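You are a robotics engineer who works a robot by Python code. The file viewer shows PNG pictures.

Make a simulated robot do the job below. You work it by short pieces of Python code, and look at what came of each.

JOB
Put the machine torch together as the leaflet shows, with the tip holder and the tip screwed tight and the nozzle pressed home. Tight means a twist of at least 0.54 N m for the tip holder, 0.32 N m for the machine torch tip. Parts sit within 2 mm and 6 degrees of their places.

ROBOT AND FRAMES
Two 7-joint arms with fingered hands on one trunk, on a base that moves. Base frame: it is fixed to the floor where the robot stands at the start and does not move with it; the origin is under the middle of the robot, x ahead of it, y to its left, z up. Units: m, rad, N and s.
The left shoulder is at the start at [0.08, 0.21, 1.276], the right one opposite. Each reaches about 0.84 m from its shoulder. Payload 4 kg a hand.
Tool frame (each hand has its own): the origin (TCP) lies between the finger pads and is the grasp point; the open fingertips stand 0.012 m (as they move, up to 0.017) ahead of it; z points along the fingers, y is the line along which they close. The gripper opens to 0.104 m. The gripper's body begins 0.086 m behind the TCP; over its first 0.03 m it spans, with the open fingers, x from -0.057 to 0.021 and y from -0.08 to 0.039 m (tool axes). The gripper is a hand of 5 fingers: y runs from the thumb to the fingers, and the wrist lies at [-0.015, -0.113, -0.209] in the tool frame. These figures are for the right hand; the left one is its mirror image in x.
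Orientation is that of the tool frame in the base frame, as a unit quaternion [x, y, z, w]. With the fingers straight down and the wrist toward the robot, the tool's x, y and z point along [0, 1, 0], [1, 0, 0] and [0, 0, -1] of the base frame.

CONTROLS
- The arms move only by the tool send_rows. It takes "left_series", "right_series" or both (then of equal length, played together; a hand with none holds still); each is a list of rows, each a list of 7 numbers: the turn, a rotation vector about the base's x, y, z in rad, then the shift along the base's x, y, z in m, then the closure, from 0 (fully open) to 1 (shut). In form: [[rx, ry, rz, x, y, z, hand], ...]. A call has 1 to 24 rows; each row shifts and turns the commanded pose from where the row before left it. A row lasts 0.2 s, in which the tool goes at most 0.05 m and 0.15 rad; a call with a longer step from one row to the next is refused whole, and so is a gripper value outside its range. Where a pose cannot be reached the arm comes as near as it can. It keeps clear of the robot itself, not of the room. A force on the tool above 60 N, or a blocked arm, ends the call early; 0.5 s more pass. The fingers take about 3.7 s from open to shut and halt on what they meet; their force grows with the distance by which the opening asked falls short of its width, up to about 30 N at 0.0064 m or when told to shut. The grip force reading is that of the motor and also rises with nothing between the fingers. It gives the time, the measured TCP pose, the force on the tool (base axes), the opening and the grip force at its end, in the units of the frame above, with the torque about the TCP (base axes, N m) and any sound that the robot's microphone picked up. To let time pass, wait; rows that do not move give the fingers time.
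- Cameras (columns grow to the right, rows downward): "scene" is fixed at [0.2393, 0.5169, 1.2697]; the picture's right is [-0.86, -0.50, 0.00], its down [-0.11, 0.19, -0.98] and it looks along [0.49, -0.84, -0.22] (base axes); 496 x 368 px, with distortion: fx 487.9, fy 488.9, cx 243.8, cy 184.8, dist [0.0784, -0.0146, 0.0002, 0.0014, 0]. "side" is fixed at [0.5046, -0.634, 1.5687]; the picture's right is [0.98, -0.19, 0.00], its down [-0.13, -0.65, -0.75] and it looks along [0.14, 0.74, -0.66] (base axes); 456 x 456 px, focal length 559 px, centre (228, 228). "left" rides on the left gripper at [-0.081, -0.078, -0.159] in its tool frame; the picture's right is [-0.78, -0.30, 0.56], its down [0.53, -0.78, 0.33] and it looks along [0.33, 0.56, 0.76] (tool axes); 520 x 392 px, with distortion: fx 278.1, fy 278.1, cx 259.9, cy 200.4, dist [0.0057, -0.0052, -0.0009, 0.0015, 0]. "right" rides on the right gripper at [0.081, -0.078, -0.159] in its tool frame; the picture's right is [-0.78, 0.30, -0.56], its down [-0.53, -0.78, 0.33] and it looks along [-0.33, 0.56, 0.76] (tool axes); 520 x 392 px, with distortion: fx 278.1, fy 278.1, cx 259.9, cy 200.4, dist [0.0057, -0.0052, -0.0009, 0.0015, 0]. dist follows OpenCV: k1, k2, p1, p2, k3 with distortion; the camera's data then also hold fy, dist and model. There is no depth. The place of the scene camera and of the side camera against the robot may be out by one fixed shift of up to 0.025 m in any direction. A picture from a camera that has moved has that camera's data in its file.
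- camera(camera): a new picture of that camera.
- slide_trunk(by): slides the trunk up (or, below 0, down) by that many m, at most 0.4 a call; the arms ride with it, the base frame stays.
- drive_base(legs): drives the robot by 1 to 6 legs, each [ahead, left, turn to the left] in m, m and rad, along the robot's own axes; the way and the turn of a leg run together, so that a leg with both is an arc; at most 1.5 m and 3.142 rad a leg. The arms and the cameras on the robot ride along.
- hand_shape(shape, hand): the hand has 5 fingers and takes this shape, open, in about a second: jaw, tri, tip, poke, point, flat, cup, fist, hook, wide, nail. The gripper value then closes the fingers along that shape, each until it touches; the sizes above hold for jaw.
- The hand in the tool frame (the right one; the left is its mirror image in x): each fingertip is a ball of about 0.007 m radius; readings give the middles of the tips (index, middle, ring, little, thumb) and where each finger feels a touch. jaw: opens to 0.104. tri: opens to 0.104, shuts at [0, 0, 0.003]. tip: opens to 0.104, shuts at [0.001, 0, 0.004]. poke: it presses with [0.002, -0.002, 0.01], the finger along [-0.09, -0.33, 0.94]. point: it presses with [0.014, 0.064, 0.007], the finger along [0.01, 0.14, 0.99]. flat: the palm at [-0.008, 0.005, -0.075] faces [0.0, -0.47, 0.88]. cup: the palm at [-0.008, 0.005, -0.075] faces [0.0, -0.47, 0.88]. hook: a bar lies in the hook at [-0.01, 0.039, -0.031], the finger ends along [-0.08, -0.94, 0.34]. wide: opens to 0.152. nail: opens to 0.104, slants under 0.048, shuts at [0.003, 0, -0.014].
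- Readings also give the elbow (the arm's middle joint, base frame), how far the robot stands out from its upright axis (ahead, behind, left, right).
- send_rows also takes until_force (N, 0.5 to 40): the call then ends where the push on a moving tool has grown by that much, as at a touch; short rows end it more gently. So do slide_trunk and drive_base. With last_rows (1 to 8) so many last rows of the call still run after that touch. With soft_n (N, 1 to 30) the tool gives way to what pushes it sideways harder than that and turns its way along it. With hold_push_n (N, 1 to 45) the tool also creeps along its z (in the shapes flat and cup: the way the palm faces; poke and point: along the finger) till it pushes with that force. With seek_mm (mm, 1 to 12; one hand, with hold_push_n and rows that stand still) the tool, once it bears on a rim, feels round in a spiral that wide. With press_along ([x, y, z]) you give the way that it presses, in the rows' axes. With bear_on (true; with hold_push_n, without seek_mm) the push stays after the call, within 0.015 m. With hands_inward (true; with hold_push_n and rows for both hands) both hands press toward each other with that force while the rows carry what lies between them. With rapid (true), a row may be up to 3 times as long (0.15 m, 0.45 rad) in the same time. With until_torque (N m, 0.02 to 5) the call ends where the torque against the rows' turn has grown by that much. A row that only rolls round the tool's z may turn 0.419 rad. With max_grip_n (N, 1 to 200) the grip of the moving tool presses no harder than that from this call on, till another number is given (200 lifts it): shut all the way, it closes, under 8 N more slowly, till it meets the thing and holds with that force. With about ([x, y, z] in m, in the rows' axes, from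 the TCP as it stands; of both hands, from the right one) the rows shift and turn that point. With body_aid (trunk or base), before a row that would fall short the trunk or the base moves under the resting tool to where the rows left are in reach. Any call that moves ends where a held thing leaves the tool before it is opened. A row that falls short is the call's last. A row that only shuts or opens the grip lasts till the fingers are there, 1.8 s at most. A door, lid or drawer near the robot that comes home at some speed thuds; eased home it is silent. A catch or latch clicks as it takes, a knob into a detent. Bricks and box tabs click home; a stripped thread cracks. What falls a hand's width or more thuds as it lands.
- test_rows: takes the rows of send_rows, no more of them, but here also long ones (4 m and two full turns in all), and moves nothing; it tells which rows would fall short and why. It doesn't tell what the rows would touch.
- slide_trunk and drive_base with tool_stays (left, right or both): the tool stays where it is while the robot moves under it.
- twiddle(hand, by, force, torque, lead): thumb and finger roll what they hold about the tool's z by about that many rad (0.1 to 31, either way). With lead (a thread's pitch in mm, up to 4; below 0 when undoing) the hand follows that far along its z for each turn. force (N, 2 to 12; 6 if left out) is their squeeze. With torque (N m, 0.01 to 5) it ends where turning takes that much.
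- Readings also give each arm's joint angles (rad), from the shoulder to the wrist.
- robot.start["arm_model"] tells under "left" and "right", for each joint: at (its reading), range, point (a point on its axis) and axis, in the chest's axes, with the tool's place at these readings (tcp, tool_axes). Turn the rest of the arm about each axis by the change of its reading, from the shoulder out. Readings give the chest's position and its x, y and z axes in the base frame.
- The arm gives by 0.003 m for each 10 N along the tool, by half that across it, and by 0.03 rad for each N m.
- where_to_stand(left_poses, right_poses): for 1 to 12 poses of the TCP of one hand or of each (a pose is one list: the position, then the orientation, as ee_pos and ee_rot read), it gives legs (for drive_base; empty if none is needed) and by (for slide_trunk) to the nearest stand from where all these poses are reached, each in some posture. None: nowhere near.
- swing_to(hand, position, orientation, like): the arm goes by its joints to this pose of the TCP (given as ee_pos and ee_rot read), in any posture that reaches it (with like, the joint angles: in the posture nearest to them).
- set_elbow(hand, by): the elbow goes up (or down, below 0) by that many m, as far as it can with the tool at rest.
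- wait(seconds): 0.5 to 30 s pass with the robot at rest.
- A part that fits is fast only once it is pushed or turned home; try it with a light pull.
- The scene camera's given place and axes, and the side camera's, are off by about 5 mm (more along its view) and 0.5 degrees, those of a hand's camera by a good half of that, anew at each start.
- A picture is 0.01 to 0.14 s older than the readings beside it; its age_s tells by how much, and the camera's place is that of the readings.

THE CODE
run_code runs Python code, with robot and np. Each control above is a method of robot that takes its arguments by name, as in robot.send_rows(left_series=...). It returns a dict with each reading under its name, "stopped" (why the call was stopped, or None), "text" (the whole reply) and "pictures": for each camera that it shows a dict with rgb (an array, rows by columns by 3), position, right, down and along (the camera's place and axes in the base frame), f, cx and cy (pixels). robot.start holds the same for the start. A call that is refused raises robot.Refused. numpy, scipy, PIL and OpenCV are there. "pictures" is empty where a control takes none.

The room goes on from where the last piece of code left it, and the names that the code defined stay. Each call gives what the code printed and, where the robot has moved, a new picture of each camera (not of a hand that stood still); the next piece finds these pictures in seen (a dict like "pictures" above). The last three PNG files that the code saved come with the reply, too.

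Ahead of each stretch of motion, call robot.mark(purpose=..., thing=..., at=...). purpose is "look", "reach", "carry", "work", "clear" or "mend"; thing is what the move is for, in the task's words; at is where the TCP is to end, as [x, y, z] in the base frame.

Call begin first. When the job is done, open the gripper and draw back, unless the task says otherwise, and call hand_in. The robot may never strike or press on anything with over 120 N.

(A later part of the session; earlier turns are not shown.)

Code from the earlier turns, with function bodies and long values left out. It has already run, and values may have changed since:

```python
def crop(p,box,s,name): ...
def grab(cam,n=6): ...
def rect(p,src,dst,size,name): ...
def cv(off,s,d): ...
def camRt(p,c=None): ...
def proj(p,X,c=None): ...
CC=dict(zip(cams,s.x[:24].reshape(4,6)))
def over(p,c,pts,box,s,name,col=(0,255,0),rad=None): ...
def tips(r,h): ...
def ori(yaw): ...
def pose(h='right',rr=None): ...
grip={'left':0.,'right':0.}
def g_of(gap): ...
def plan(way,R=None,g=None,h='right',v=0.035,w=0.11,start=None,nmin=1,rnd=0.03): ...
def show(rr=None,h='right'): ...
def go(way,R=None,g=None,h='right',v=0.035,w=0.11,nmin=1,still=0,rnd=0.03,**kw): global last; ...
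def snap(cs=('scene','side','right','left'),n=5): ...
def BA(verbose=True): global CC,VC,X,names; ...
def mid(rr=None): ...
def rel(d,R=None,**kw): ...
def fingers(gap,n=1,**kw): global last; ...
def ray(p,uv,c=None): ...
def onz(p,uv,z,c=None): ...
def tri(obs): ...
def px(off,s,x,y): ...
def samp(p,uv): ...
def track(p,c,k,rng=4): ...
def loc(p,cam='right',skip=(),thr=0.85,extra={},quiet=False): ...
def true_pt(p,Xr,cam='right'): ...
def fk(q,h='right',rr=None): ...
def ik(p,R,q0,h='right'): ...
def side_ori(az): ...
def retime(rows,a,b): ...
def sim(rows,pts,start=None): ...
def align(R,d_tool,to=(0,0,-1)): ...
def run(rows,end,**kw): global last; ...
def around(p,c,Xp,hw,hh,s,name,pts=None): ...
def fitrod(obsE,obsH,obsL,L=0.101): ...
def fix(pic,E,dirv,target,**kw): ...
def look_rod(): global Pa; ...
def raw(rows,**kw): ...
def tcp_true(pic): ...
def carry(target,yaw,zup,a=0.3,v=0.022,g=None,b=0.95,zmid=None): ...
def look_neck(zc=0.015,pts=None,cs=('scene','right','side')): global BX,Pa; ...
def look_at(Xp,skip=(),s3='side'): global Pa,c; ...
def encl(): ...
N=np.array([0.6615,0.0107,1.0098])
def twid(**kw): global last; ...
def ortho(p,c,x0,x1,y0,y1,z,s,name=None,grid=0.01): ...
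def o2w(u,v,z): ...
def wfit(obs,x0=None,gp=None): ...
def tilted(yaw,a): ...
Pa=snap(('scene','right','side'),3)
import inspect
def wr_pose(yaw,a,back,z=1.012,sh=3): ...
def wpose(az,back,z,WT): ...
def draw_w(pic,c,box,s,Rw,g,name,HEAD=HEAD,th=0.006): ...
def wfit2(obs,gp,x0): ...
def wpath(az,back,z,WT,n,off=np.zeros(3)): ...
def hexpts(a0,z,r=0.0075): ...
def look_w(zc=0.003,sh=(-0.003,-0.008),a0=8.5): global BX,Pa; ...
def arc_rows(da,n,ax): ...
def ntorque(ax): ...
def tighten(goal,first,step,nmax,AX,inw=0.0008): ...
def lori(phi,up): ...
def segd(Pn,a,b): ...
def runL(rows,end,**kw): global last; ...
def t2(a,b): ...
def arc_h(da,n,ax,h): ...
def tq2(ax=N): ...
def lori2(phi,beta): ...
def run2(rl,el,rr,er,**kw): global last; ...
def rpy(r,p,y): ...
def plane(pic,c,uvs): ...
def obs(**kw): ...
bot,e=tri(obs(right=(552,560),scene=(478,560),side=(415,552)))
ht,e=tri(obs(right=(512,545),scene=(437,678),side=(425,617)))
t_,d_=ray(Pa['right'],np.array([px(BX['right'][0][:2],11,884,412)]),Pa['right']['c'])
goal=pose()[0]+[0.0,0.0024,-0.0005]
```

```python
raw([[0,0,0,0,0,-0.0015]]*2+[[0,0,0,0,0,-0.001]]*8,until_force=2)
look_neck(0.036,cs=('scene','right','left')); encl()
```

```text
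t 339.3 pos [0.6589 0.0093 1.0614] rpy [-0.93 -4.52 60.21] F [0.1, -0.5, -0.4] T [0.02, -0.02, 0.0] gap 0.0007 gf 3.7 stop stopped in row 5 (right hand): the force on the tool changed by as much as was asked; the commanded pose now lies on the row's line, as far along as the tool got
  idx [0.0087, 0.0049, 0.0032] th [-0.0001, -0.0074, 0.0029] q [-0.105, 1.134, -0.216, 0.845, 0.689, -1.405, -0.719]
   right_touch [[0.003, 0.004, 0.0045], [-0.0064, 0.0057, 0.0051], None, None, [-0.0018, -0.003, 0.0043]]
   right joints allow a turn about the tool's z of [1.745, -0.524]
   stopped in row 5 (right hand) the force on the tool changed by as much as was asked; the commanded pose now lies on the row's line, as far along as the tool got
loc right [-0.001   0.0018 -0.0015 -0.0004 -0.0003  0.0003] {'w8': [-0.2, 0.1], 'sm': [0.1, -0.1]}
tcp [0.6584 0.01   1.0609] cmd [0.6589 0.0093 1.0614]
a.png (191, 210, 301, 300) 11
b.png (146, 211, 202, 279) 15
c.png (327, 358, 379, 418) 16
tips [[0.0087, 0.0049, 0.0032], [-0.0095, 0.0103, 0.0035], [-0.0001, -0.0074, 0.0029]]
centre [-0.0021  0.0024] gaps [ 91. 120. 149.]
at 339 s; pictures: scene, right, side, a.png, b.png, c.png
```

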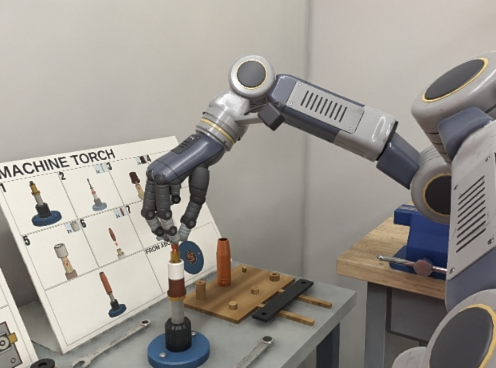

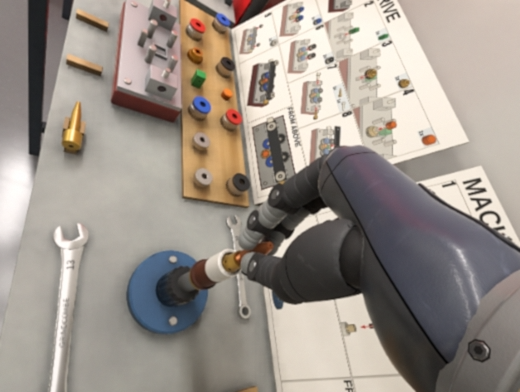

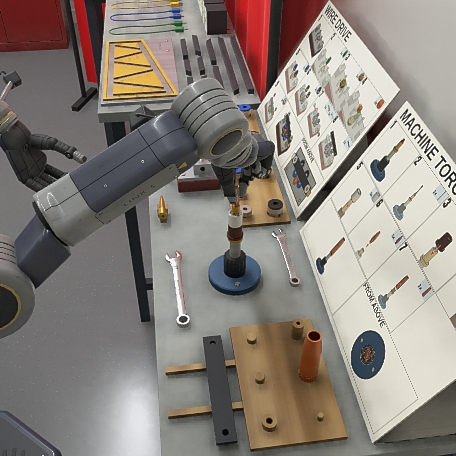

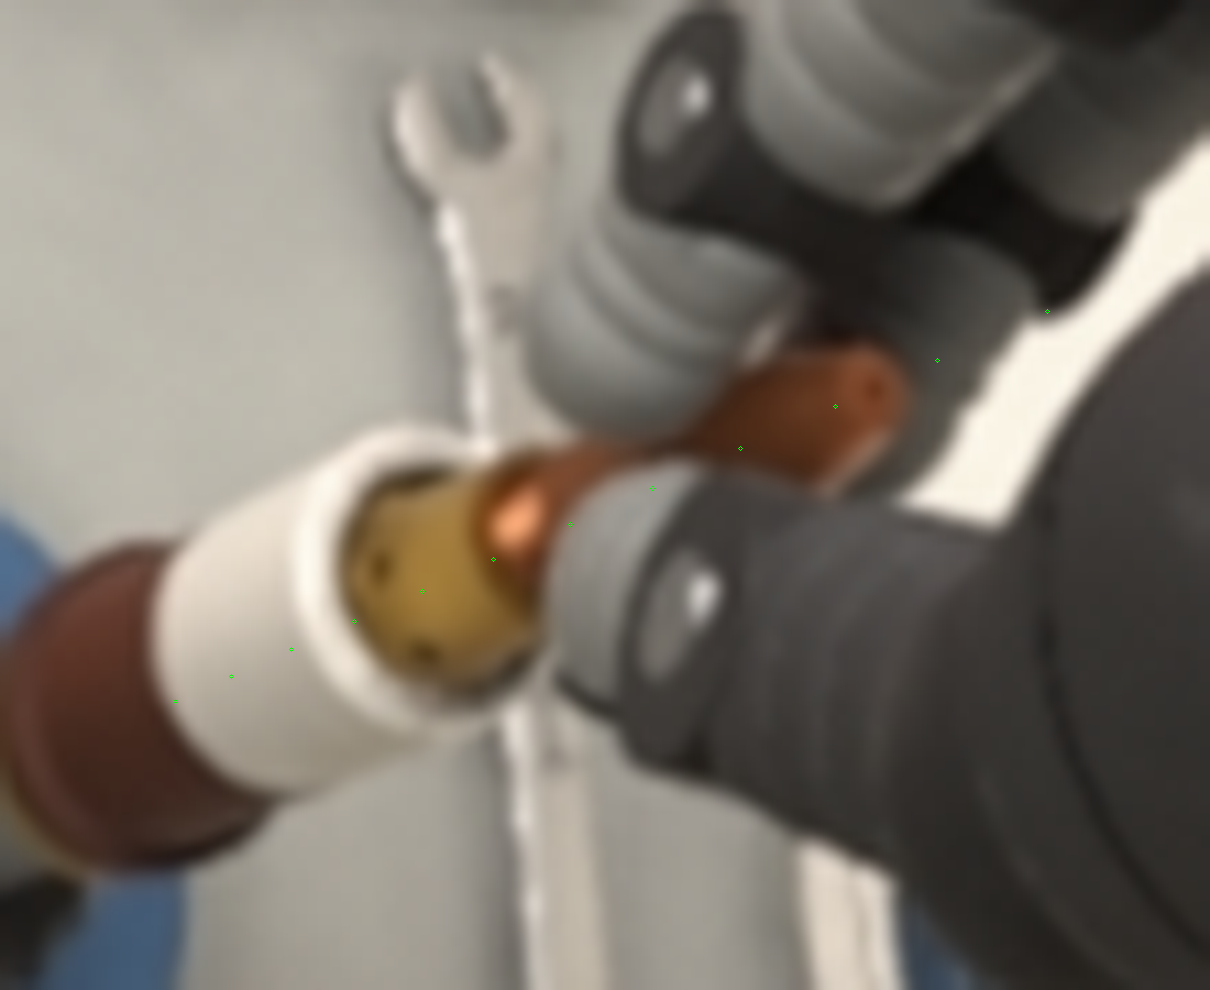

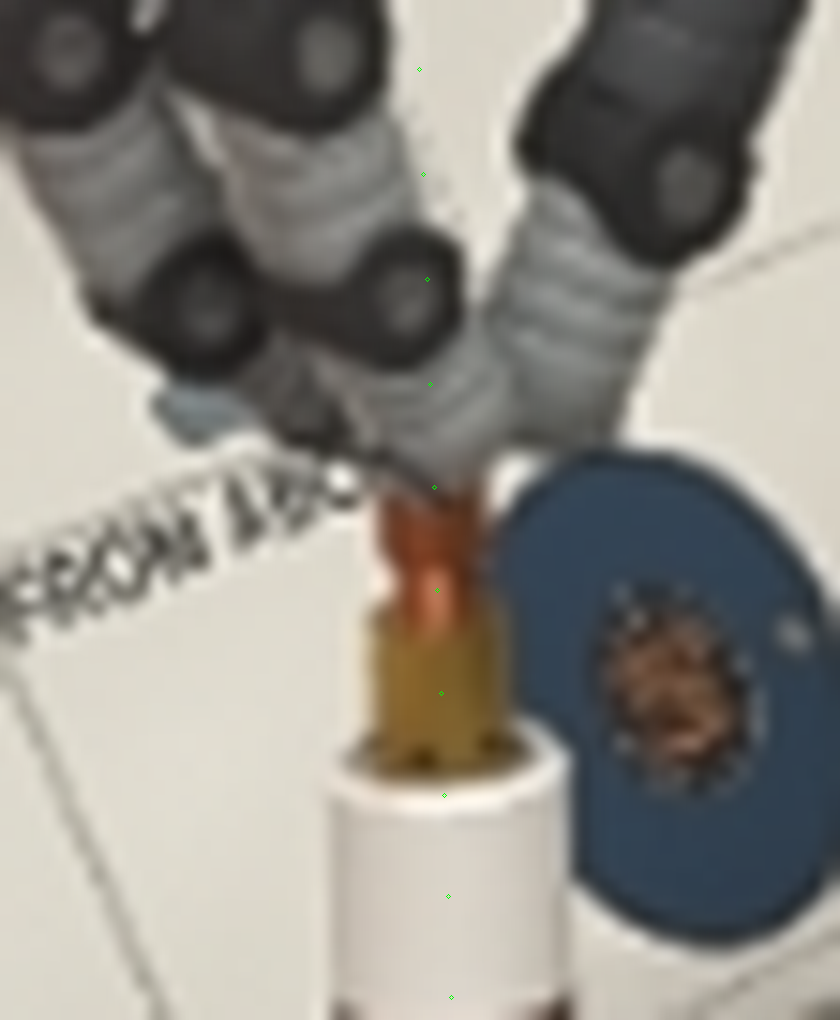

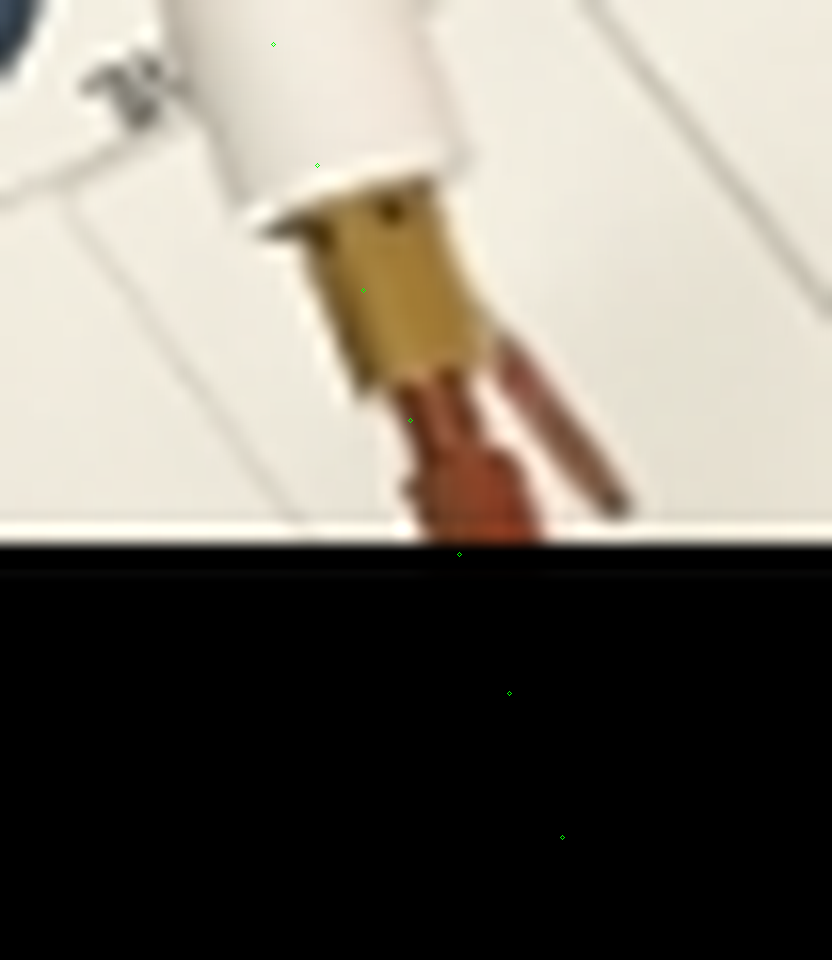

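```python
ab=np.r_[N[:2]-pose()[0][:2]+[0.0002,-0.0002],0]; print(ab)
rows=[[0,0,a_,0,0,0,1.0] for a_ in [0,-0.06,-0.12]+[-0.145]*9+[-0.1,-0.05]]
t_=robot.test_rows(right_series=rows,about=ab.tolist())['text']; assert t_.startswith('every'),t_
robot.mark(purpose='work',thing='machine torch tip',at=[float(N[0]),float(N[1]),1.055])
raw(rows,about=ab.tolist(),hold_push_n=2,press_along=[0,0,-1])
look_neck(0.042,cs=('scene','right','side')); encl()
```

```text
[0.0028 0.0012 0.    ]
t 342.4 pos [0.6615 0.014  1.0615] rpy [ -0.86  -4.75 -33.55] F [-1.7, 0.4, 1.4] T [-0.01, 0.0, 0.03] gap 0.0029 gf 4.2 stop None
  idx [0.0087, 0.0049, 0.0032] th [0.0002, -0.0076, 0.0035] q [-0.438, 1.187, -0.314, 0.752, -0.382, -1.625, 1.105]
   right_touch [[0.0043, 0.0033, 0.005], [-0.0049, 0.0058, 0.0055], None, None, [-0.0015, -0.0022, 0.0042]]
   right joints allow a turn about the tool's z of [0.0, -2.094]
loc right [-0.0003 -0.0026 -0.      0.0005 -0.0001  0.0001] {'w8': [0.1, -0.0]}
tcp [0.6615 0.0132 1.062 ] cmd [0.6615 0.014  1.0615]
a.png (197, 207, 307, 297) 11
b.png (146, 207, 202, 275) 15
c.png (209, 167, 261, 227) 16
tips [[0.0087, 0.0049, 0.0032], [-0.009, 0.01, 0.0029], [0.0002, -0.0076, 0.0035]]
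centre [-0.0008  0.0028] gaps [ 97. 127. 136.]
at 342 s; pictures: scene, right, side, a.png, b.png, c.png
```

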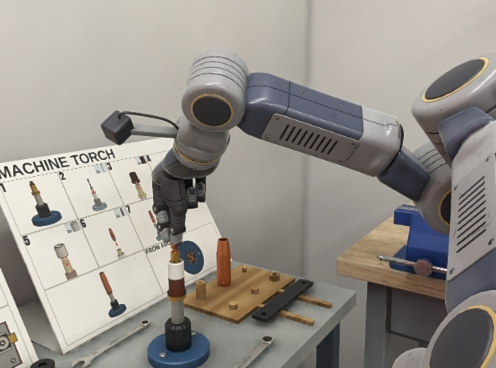

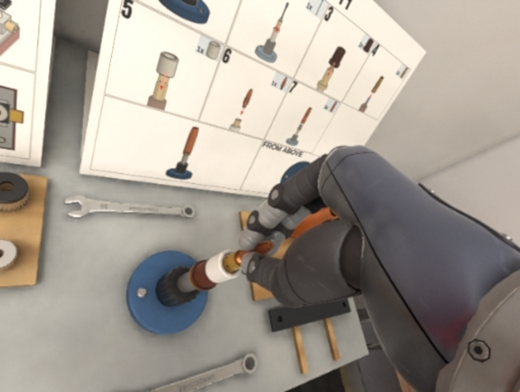

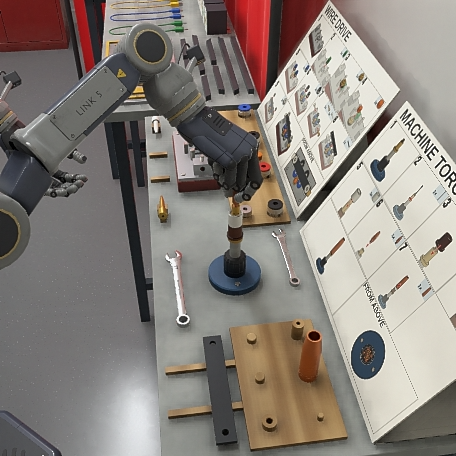

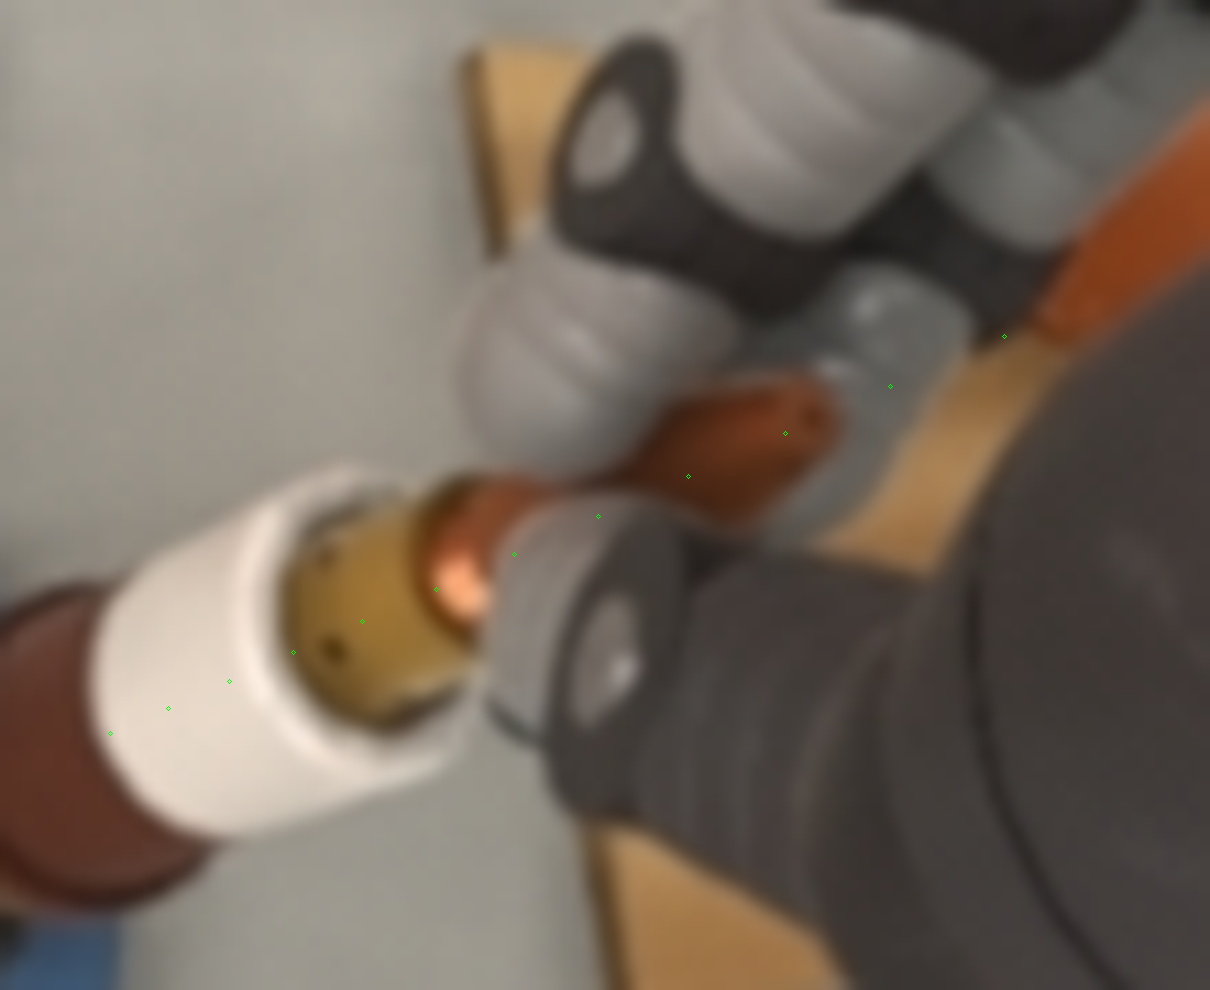

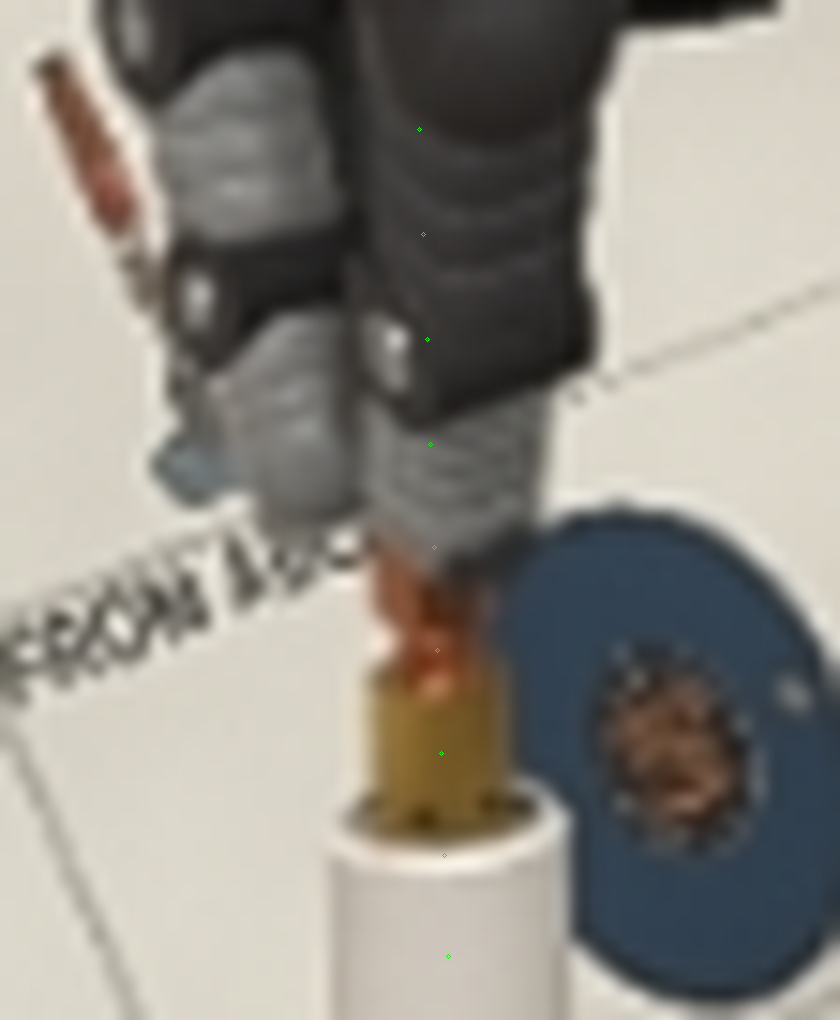

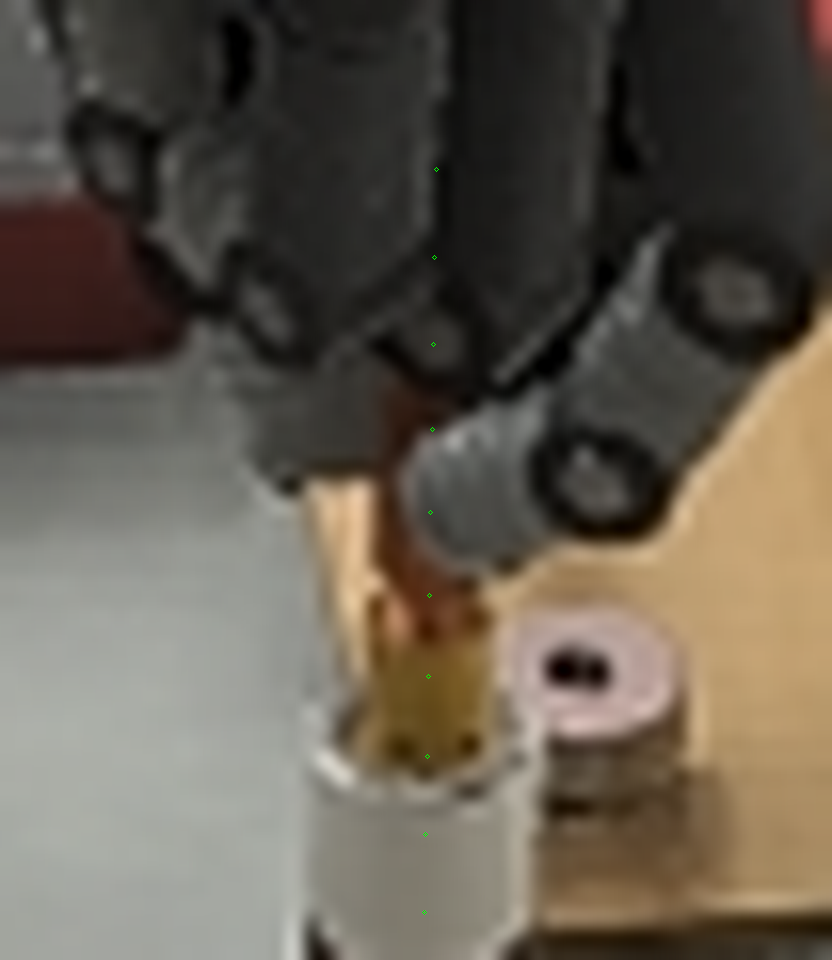

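```python
robot.mark(purpose='reach',thing='machine torch tip',at=[float(N[0]),float(N[1]),1.061])
fingers(0.026)
go([np.r_[N[:2],1.083]],ori(20),g=g_of(0.05),v=0.01,w=0.13)
last=robot.hand_shape(shape='tip',hand='right'); grip['right']=0
fingers(0.055)
go([np.r_[N[:2],1.0615]],g=g_of(0.02),v=0.004)
look_neck(0.045,cs=('scene','right','side')); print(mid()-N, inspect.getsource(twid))
```

```text
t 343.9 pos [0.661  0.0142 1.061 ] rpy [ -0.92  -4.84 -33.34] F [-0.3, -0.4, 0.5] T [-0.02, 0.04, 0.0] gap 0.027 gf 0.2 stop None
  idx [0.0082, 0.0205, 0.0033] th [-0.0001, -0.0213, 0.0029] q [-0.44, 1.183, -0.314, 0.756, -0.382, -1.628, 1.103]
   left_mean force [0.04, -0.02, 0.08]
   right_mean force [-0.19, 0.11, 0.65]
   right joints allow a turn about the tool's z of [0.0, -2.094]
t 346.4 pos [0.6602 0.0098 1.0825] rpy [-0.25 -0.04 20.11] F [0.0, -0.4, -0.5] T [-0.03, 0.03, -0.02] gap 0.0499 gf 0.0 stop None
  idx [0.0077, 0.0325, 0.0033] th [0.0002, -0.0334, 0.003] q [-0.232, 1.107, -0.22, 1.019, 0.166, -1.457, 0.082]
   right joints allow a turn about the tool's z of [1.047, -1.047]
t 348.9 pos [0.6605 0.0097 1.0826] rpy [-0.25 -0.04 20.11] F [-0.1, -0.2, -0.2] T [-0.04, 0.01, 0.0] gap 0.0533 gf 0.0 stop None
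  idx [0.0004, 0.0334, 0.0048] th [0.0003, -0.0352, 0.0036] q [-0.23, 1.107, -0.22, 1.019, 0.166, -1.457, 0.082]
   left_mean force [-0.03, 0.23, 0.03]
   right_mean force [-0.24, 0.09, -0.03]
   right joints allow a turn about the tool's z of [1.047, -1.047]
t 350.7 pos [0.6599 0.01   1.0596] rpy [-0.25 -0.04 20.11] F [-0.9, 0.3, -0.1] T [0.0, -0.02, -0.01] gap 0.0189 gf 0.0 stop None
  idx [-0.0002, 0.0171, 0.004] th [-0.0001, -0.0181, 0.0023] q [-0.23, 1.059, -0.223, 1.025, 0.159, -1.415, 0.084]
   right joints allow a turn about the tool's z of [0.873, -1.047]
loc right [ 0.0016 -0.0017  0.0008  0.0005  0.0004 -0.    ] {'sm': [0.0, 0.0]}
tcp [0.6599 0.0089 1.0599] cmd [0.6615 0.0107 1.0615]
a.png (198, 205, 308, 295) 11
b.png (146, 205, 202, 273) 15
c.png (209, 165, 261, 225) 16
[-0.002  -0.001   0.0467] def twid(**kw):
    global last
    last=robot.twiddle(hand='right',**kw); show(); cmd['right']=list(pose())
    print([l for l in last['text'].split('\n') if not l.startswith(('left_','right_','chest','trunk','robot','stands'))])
at 351 s; pictures: scene, right, side, a.png, b.png, c.png
```

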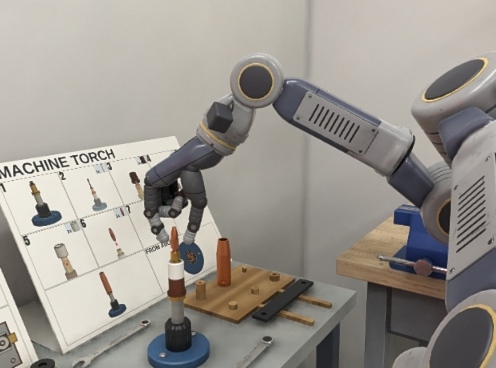

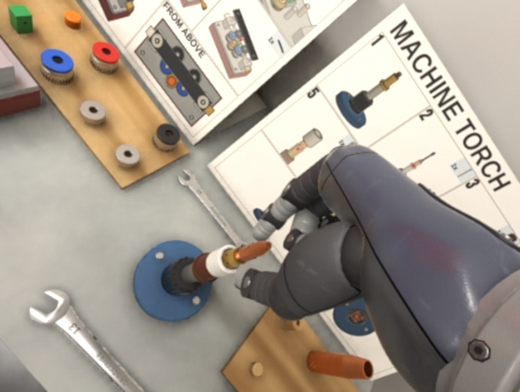

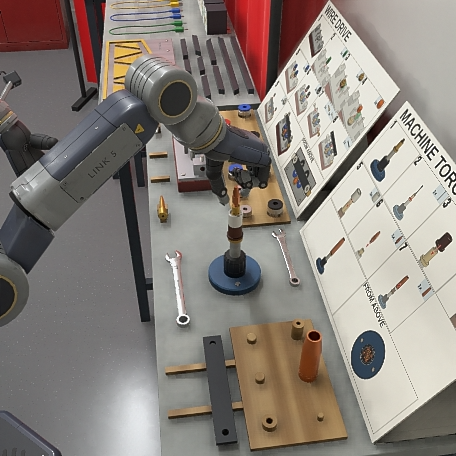

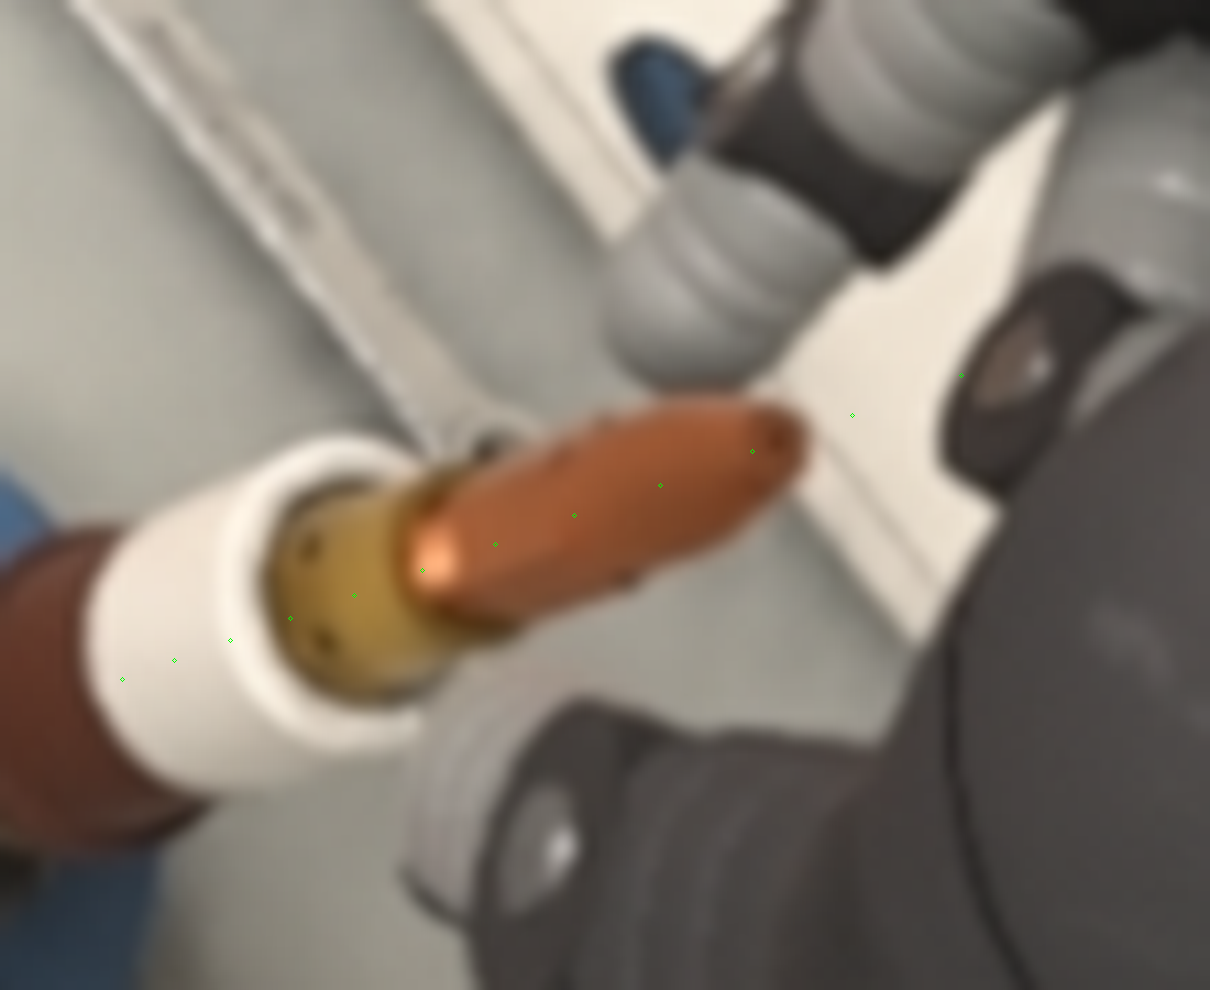

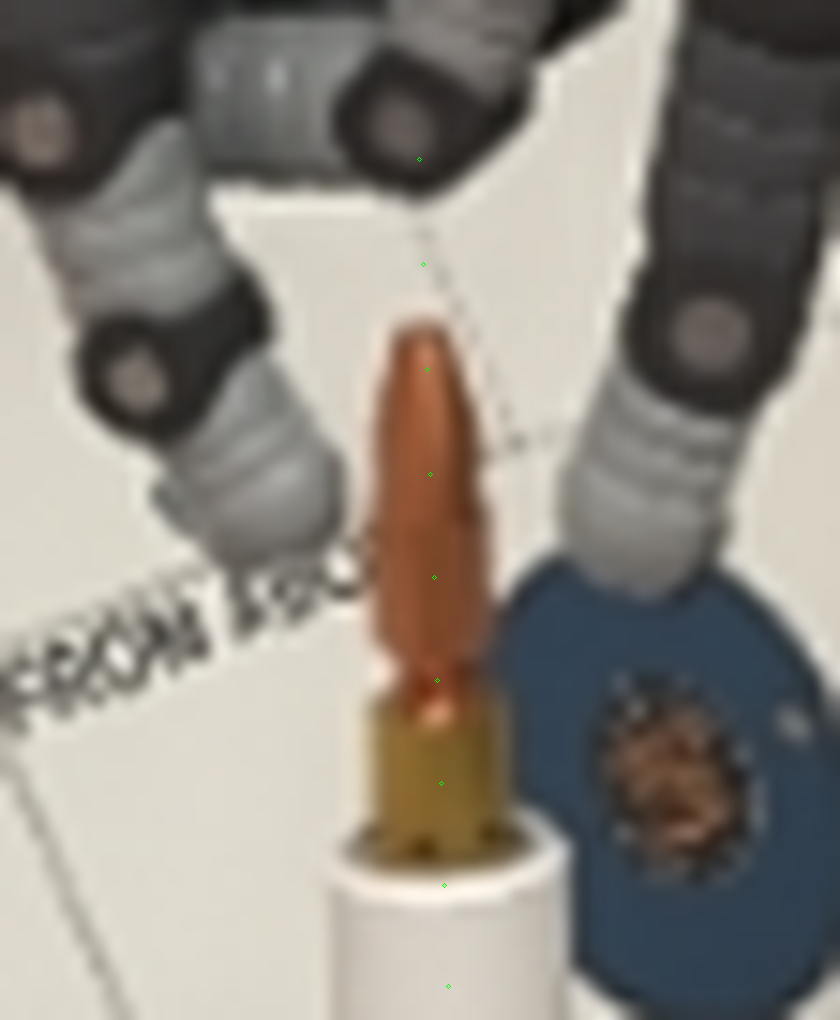

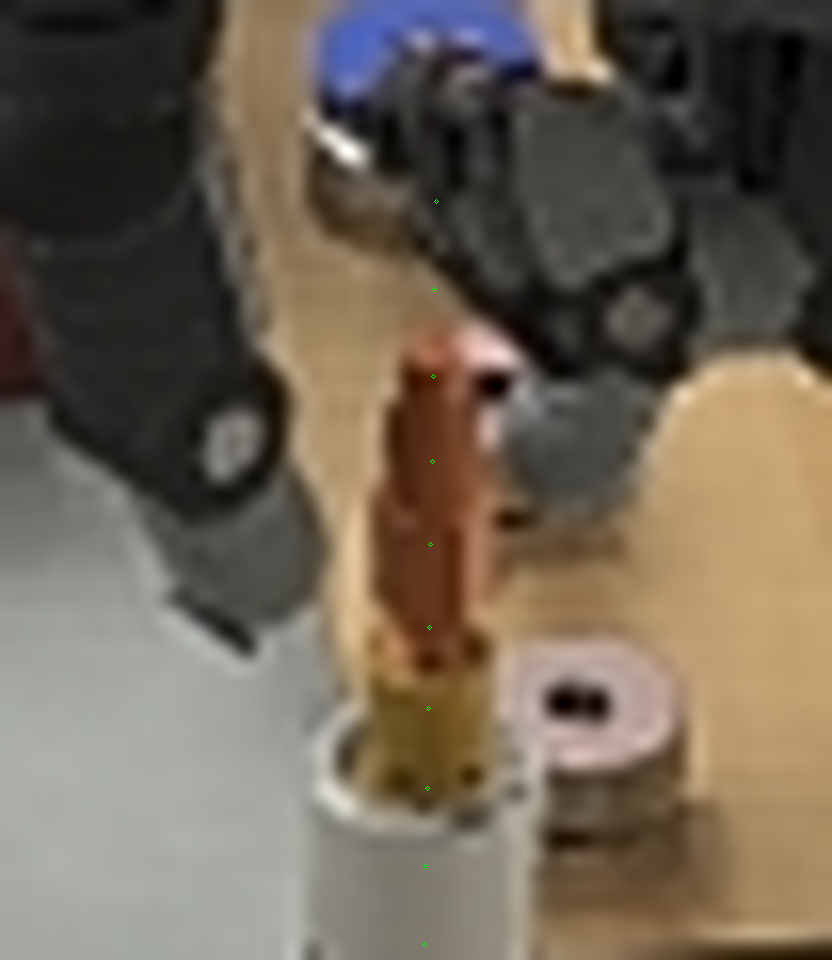

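```python
Ptip0=Pa
raw([[0,0,0,0.0006,0.0003,0.0012]]*2)
err=np.r_[N[:2]+[0.0002,0.0004],1.0632]-pose()[0]; print('err',err)
if np.linalg.norm(err[:2])<0.0013:
    robot.mark(purpose='work',thing='machine torch tip',at=[float(N[0]),float(N[1]),1.057])
    twid(by=6.28,force=4,lead=1.25,torque=0.1)
look_neck(0.045,cs=('scene','right','side'))
```

```text
t 351.3 pos [0.6627 0.0101 1.0614] rpy [-0.25 -0.04 20.11] F [-0.2, -0.1, -0.2] T [-0.03, 0.03, -0.02] gap 0.0196 gf 0.1 stop None
  idx [-0.0002, 0.0171, 0.004] th [-0.0001, -0.0181, 0.0023] q [-0.232, 1.072, -0.222, 1.011, 0.159, -1.415, 0.082]
   right joints allow a turn about the tool's z of [0.873, -1.047]
err [-0.001   0.001   0.0018]
loc right [ 0.0011 -0.0005  0.0004  0.0002  0.0003 -0.0001] {'sm': [0.0, 0.0]}
tcp [0.6625 0.0096 1.0615] cmd [0.6627 0.0113 1.0639]
a.png (194, 208, 304, 298) 11
b.png (146, 205, 202, 273) 15
c.png (209, 165, 261, 225) 16
at 351 s; pictures: scene, side, a.png, b.png, c.png
```

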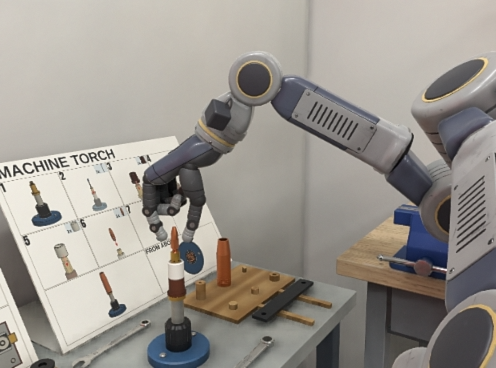

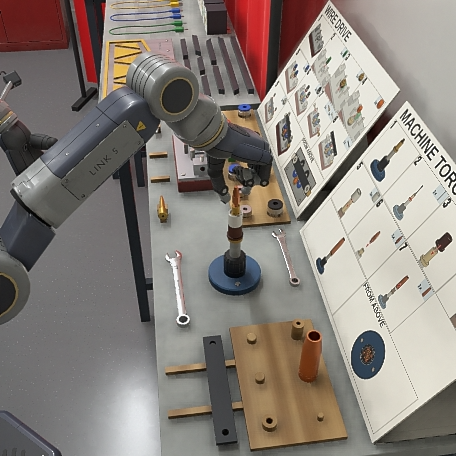

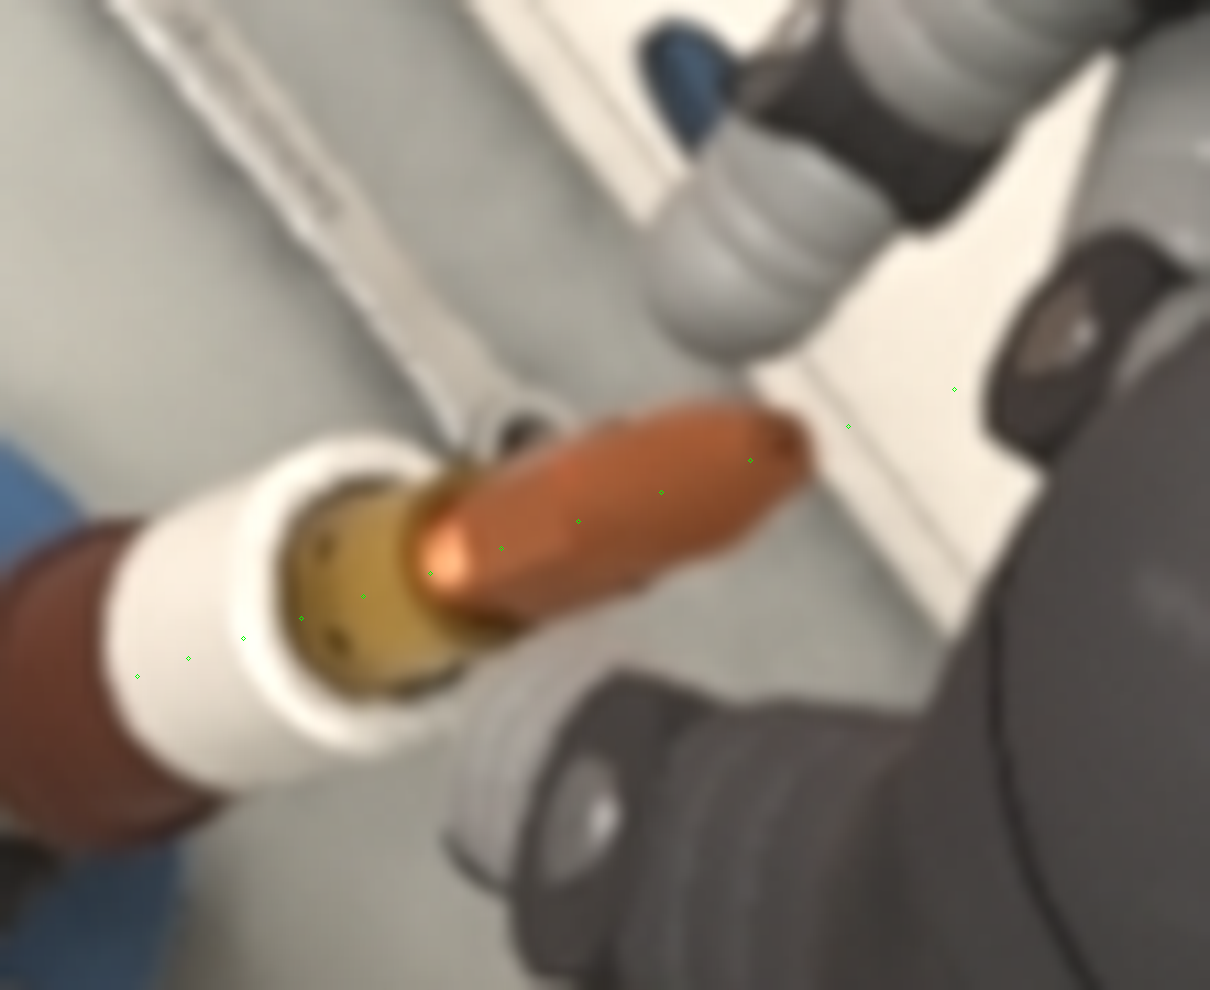

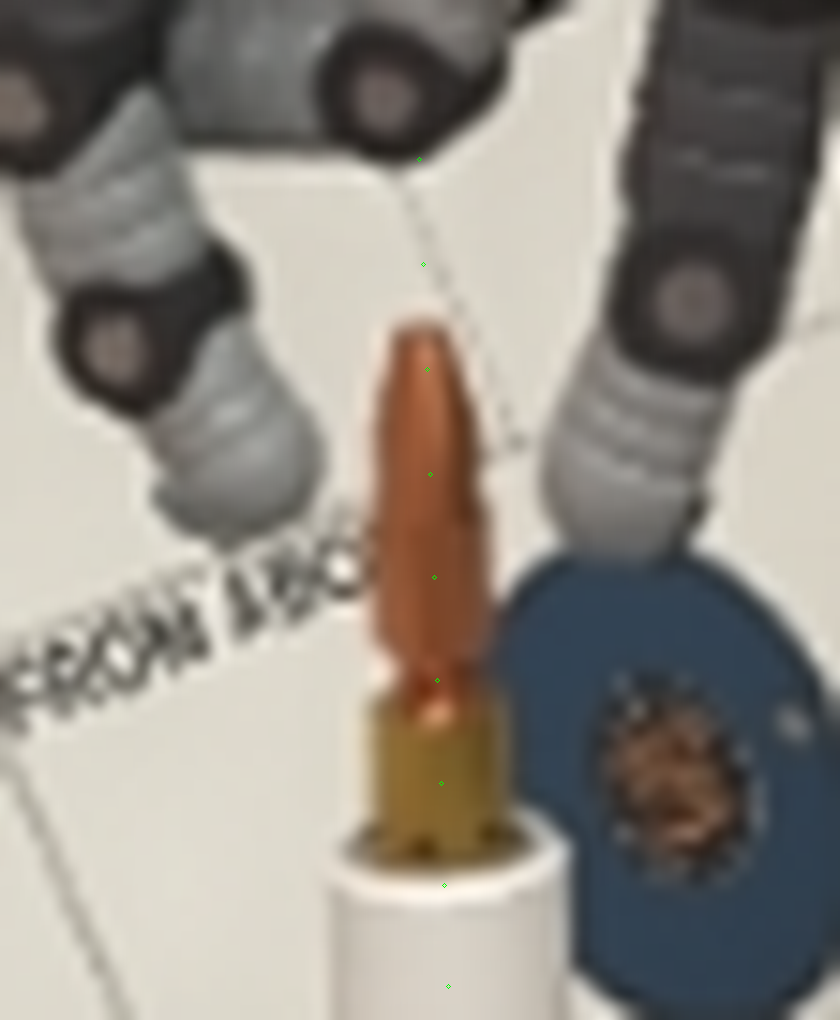

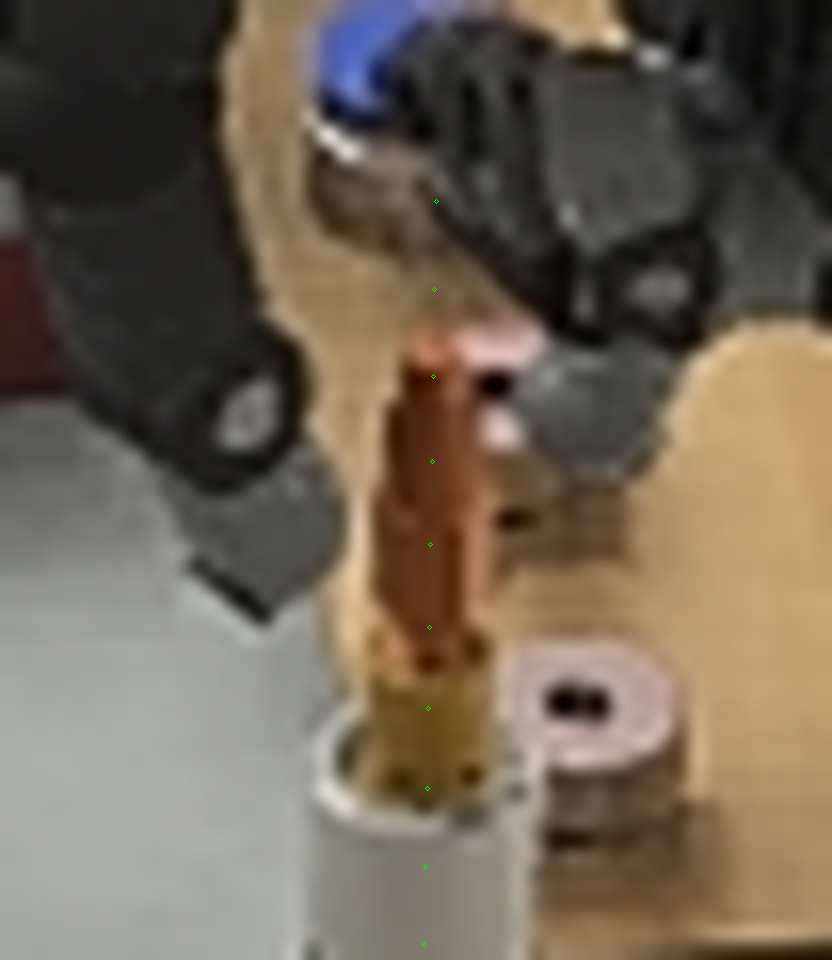

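```python
robot.mark(purpose='work',thing='machine torch tip',at=[float(N[0]),float(N[1]),1.056])
twid(by=6.28,force=4,lead=1.25,torque=0.1)
look_neck(0.045,cs=('scene','right','side'))
```

```text
t 370.2 pos [0.6629 0.0105 1.061 ] rpy [-0.25 -0.04 20.11] F [0.3, 0.2, 0.3] T [0.02, 0.0, -0.01] gap 0.0116 gf 0.1 stop None
  idx [0.006, 0.0127, 0.0038] th [-0.0048, -0.0144, 0.0034] q [-0.232, 1.072, -0.222, 1.009, 0.159, -1.412, 0.082]
   left_mean force [0.02, 0.0, 0.1]
   right_mean force [-0.62, -0.07, 0.12]
   fingers rolled 6.301
   strokes 8
['t: 370.2', 'fingers rolled: 6.301', 'strokes: 8']
loc right [ 0.0009 -0.0006  0.0004  0.0002  0.0002 -0.    ] {'sm': [0.0, 0.0]}
tcp [0.6628 0.01   1.0611] cmd [0.6629 0.0105 1.061 ]
a.png (195, 209, 305, 299) 11
b.png (146, 205, 202, 273) 15
c.png (209, 165, 261, 225) 16
at 370 s; pictures: scene, right, side, a.png, b.png, c.png
```

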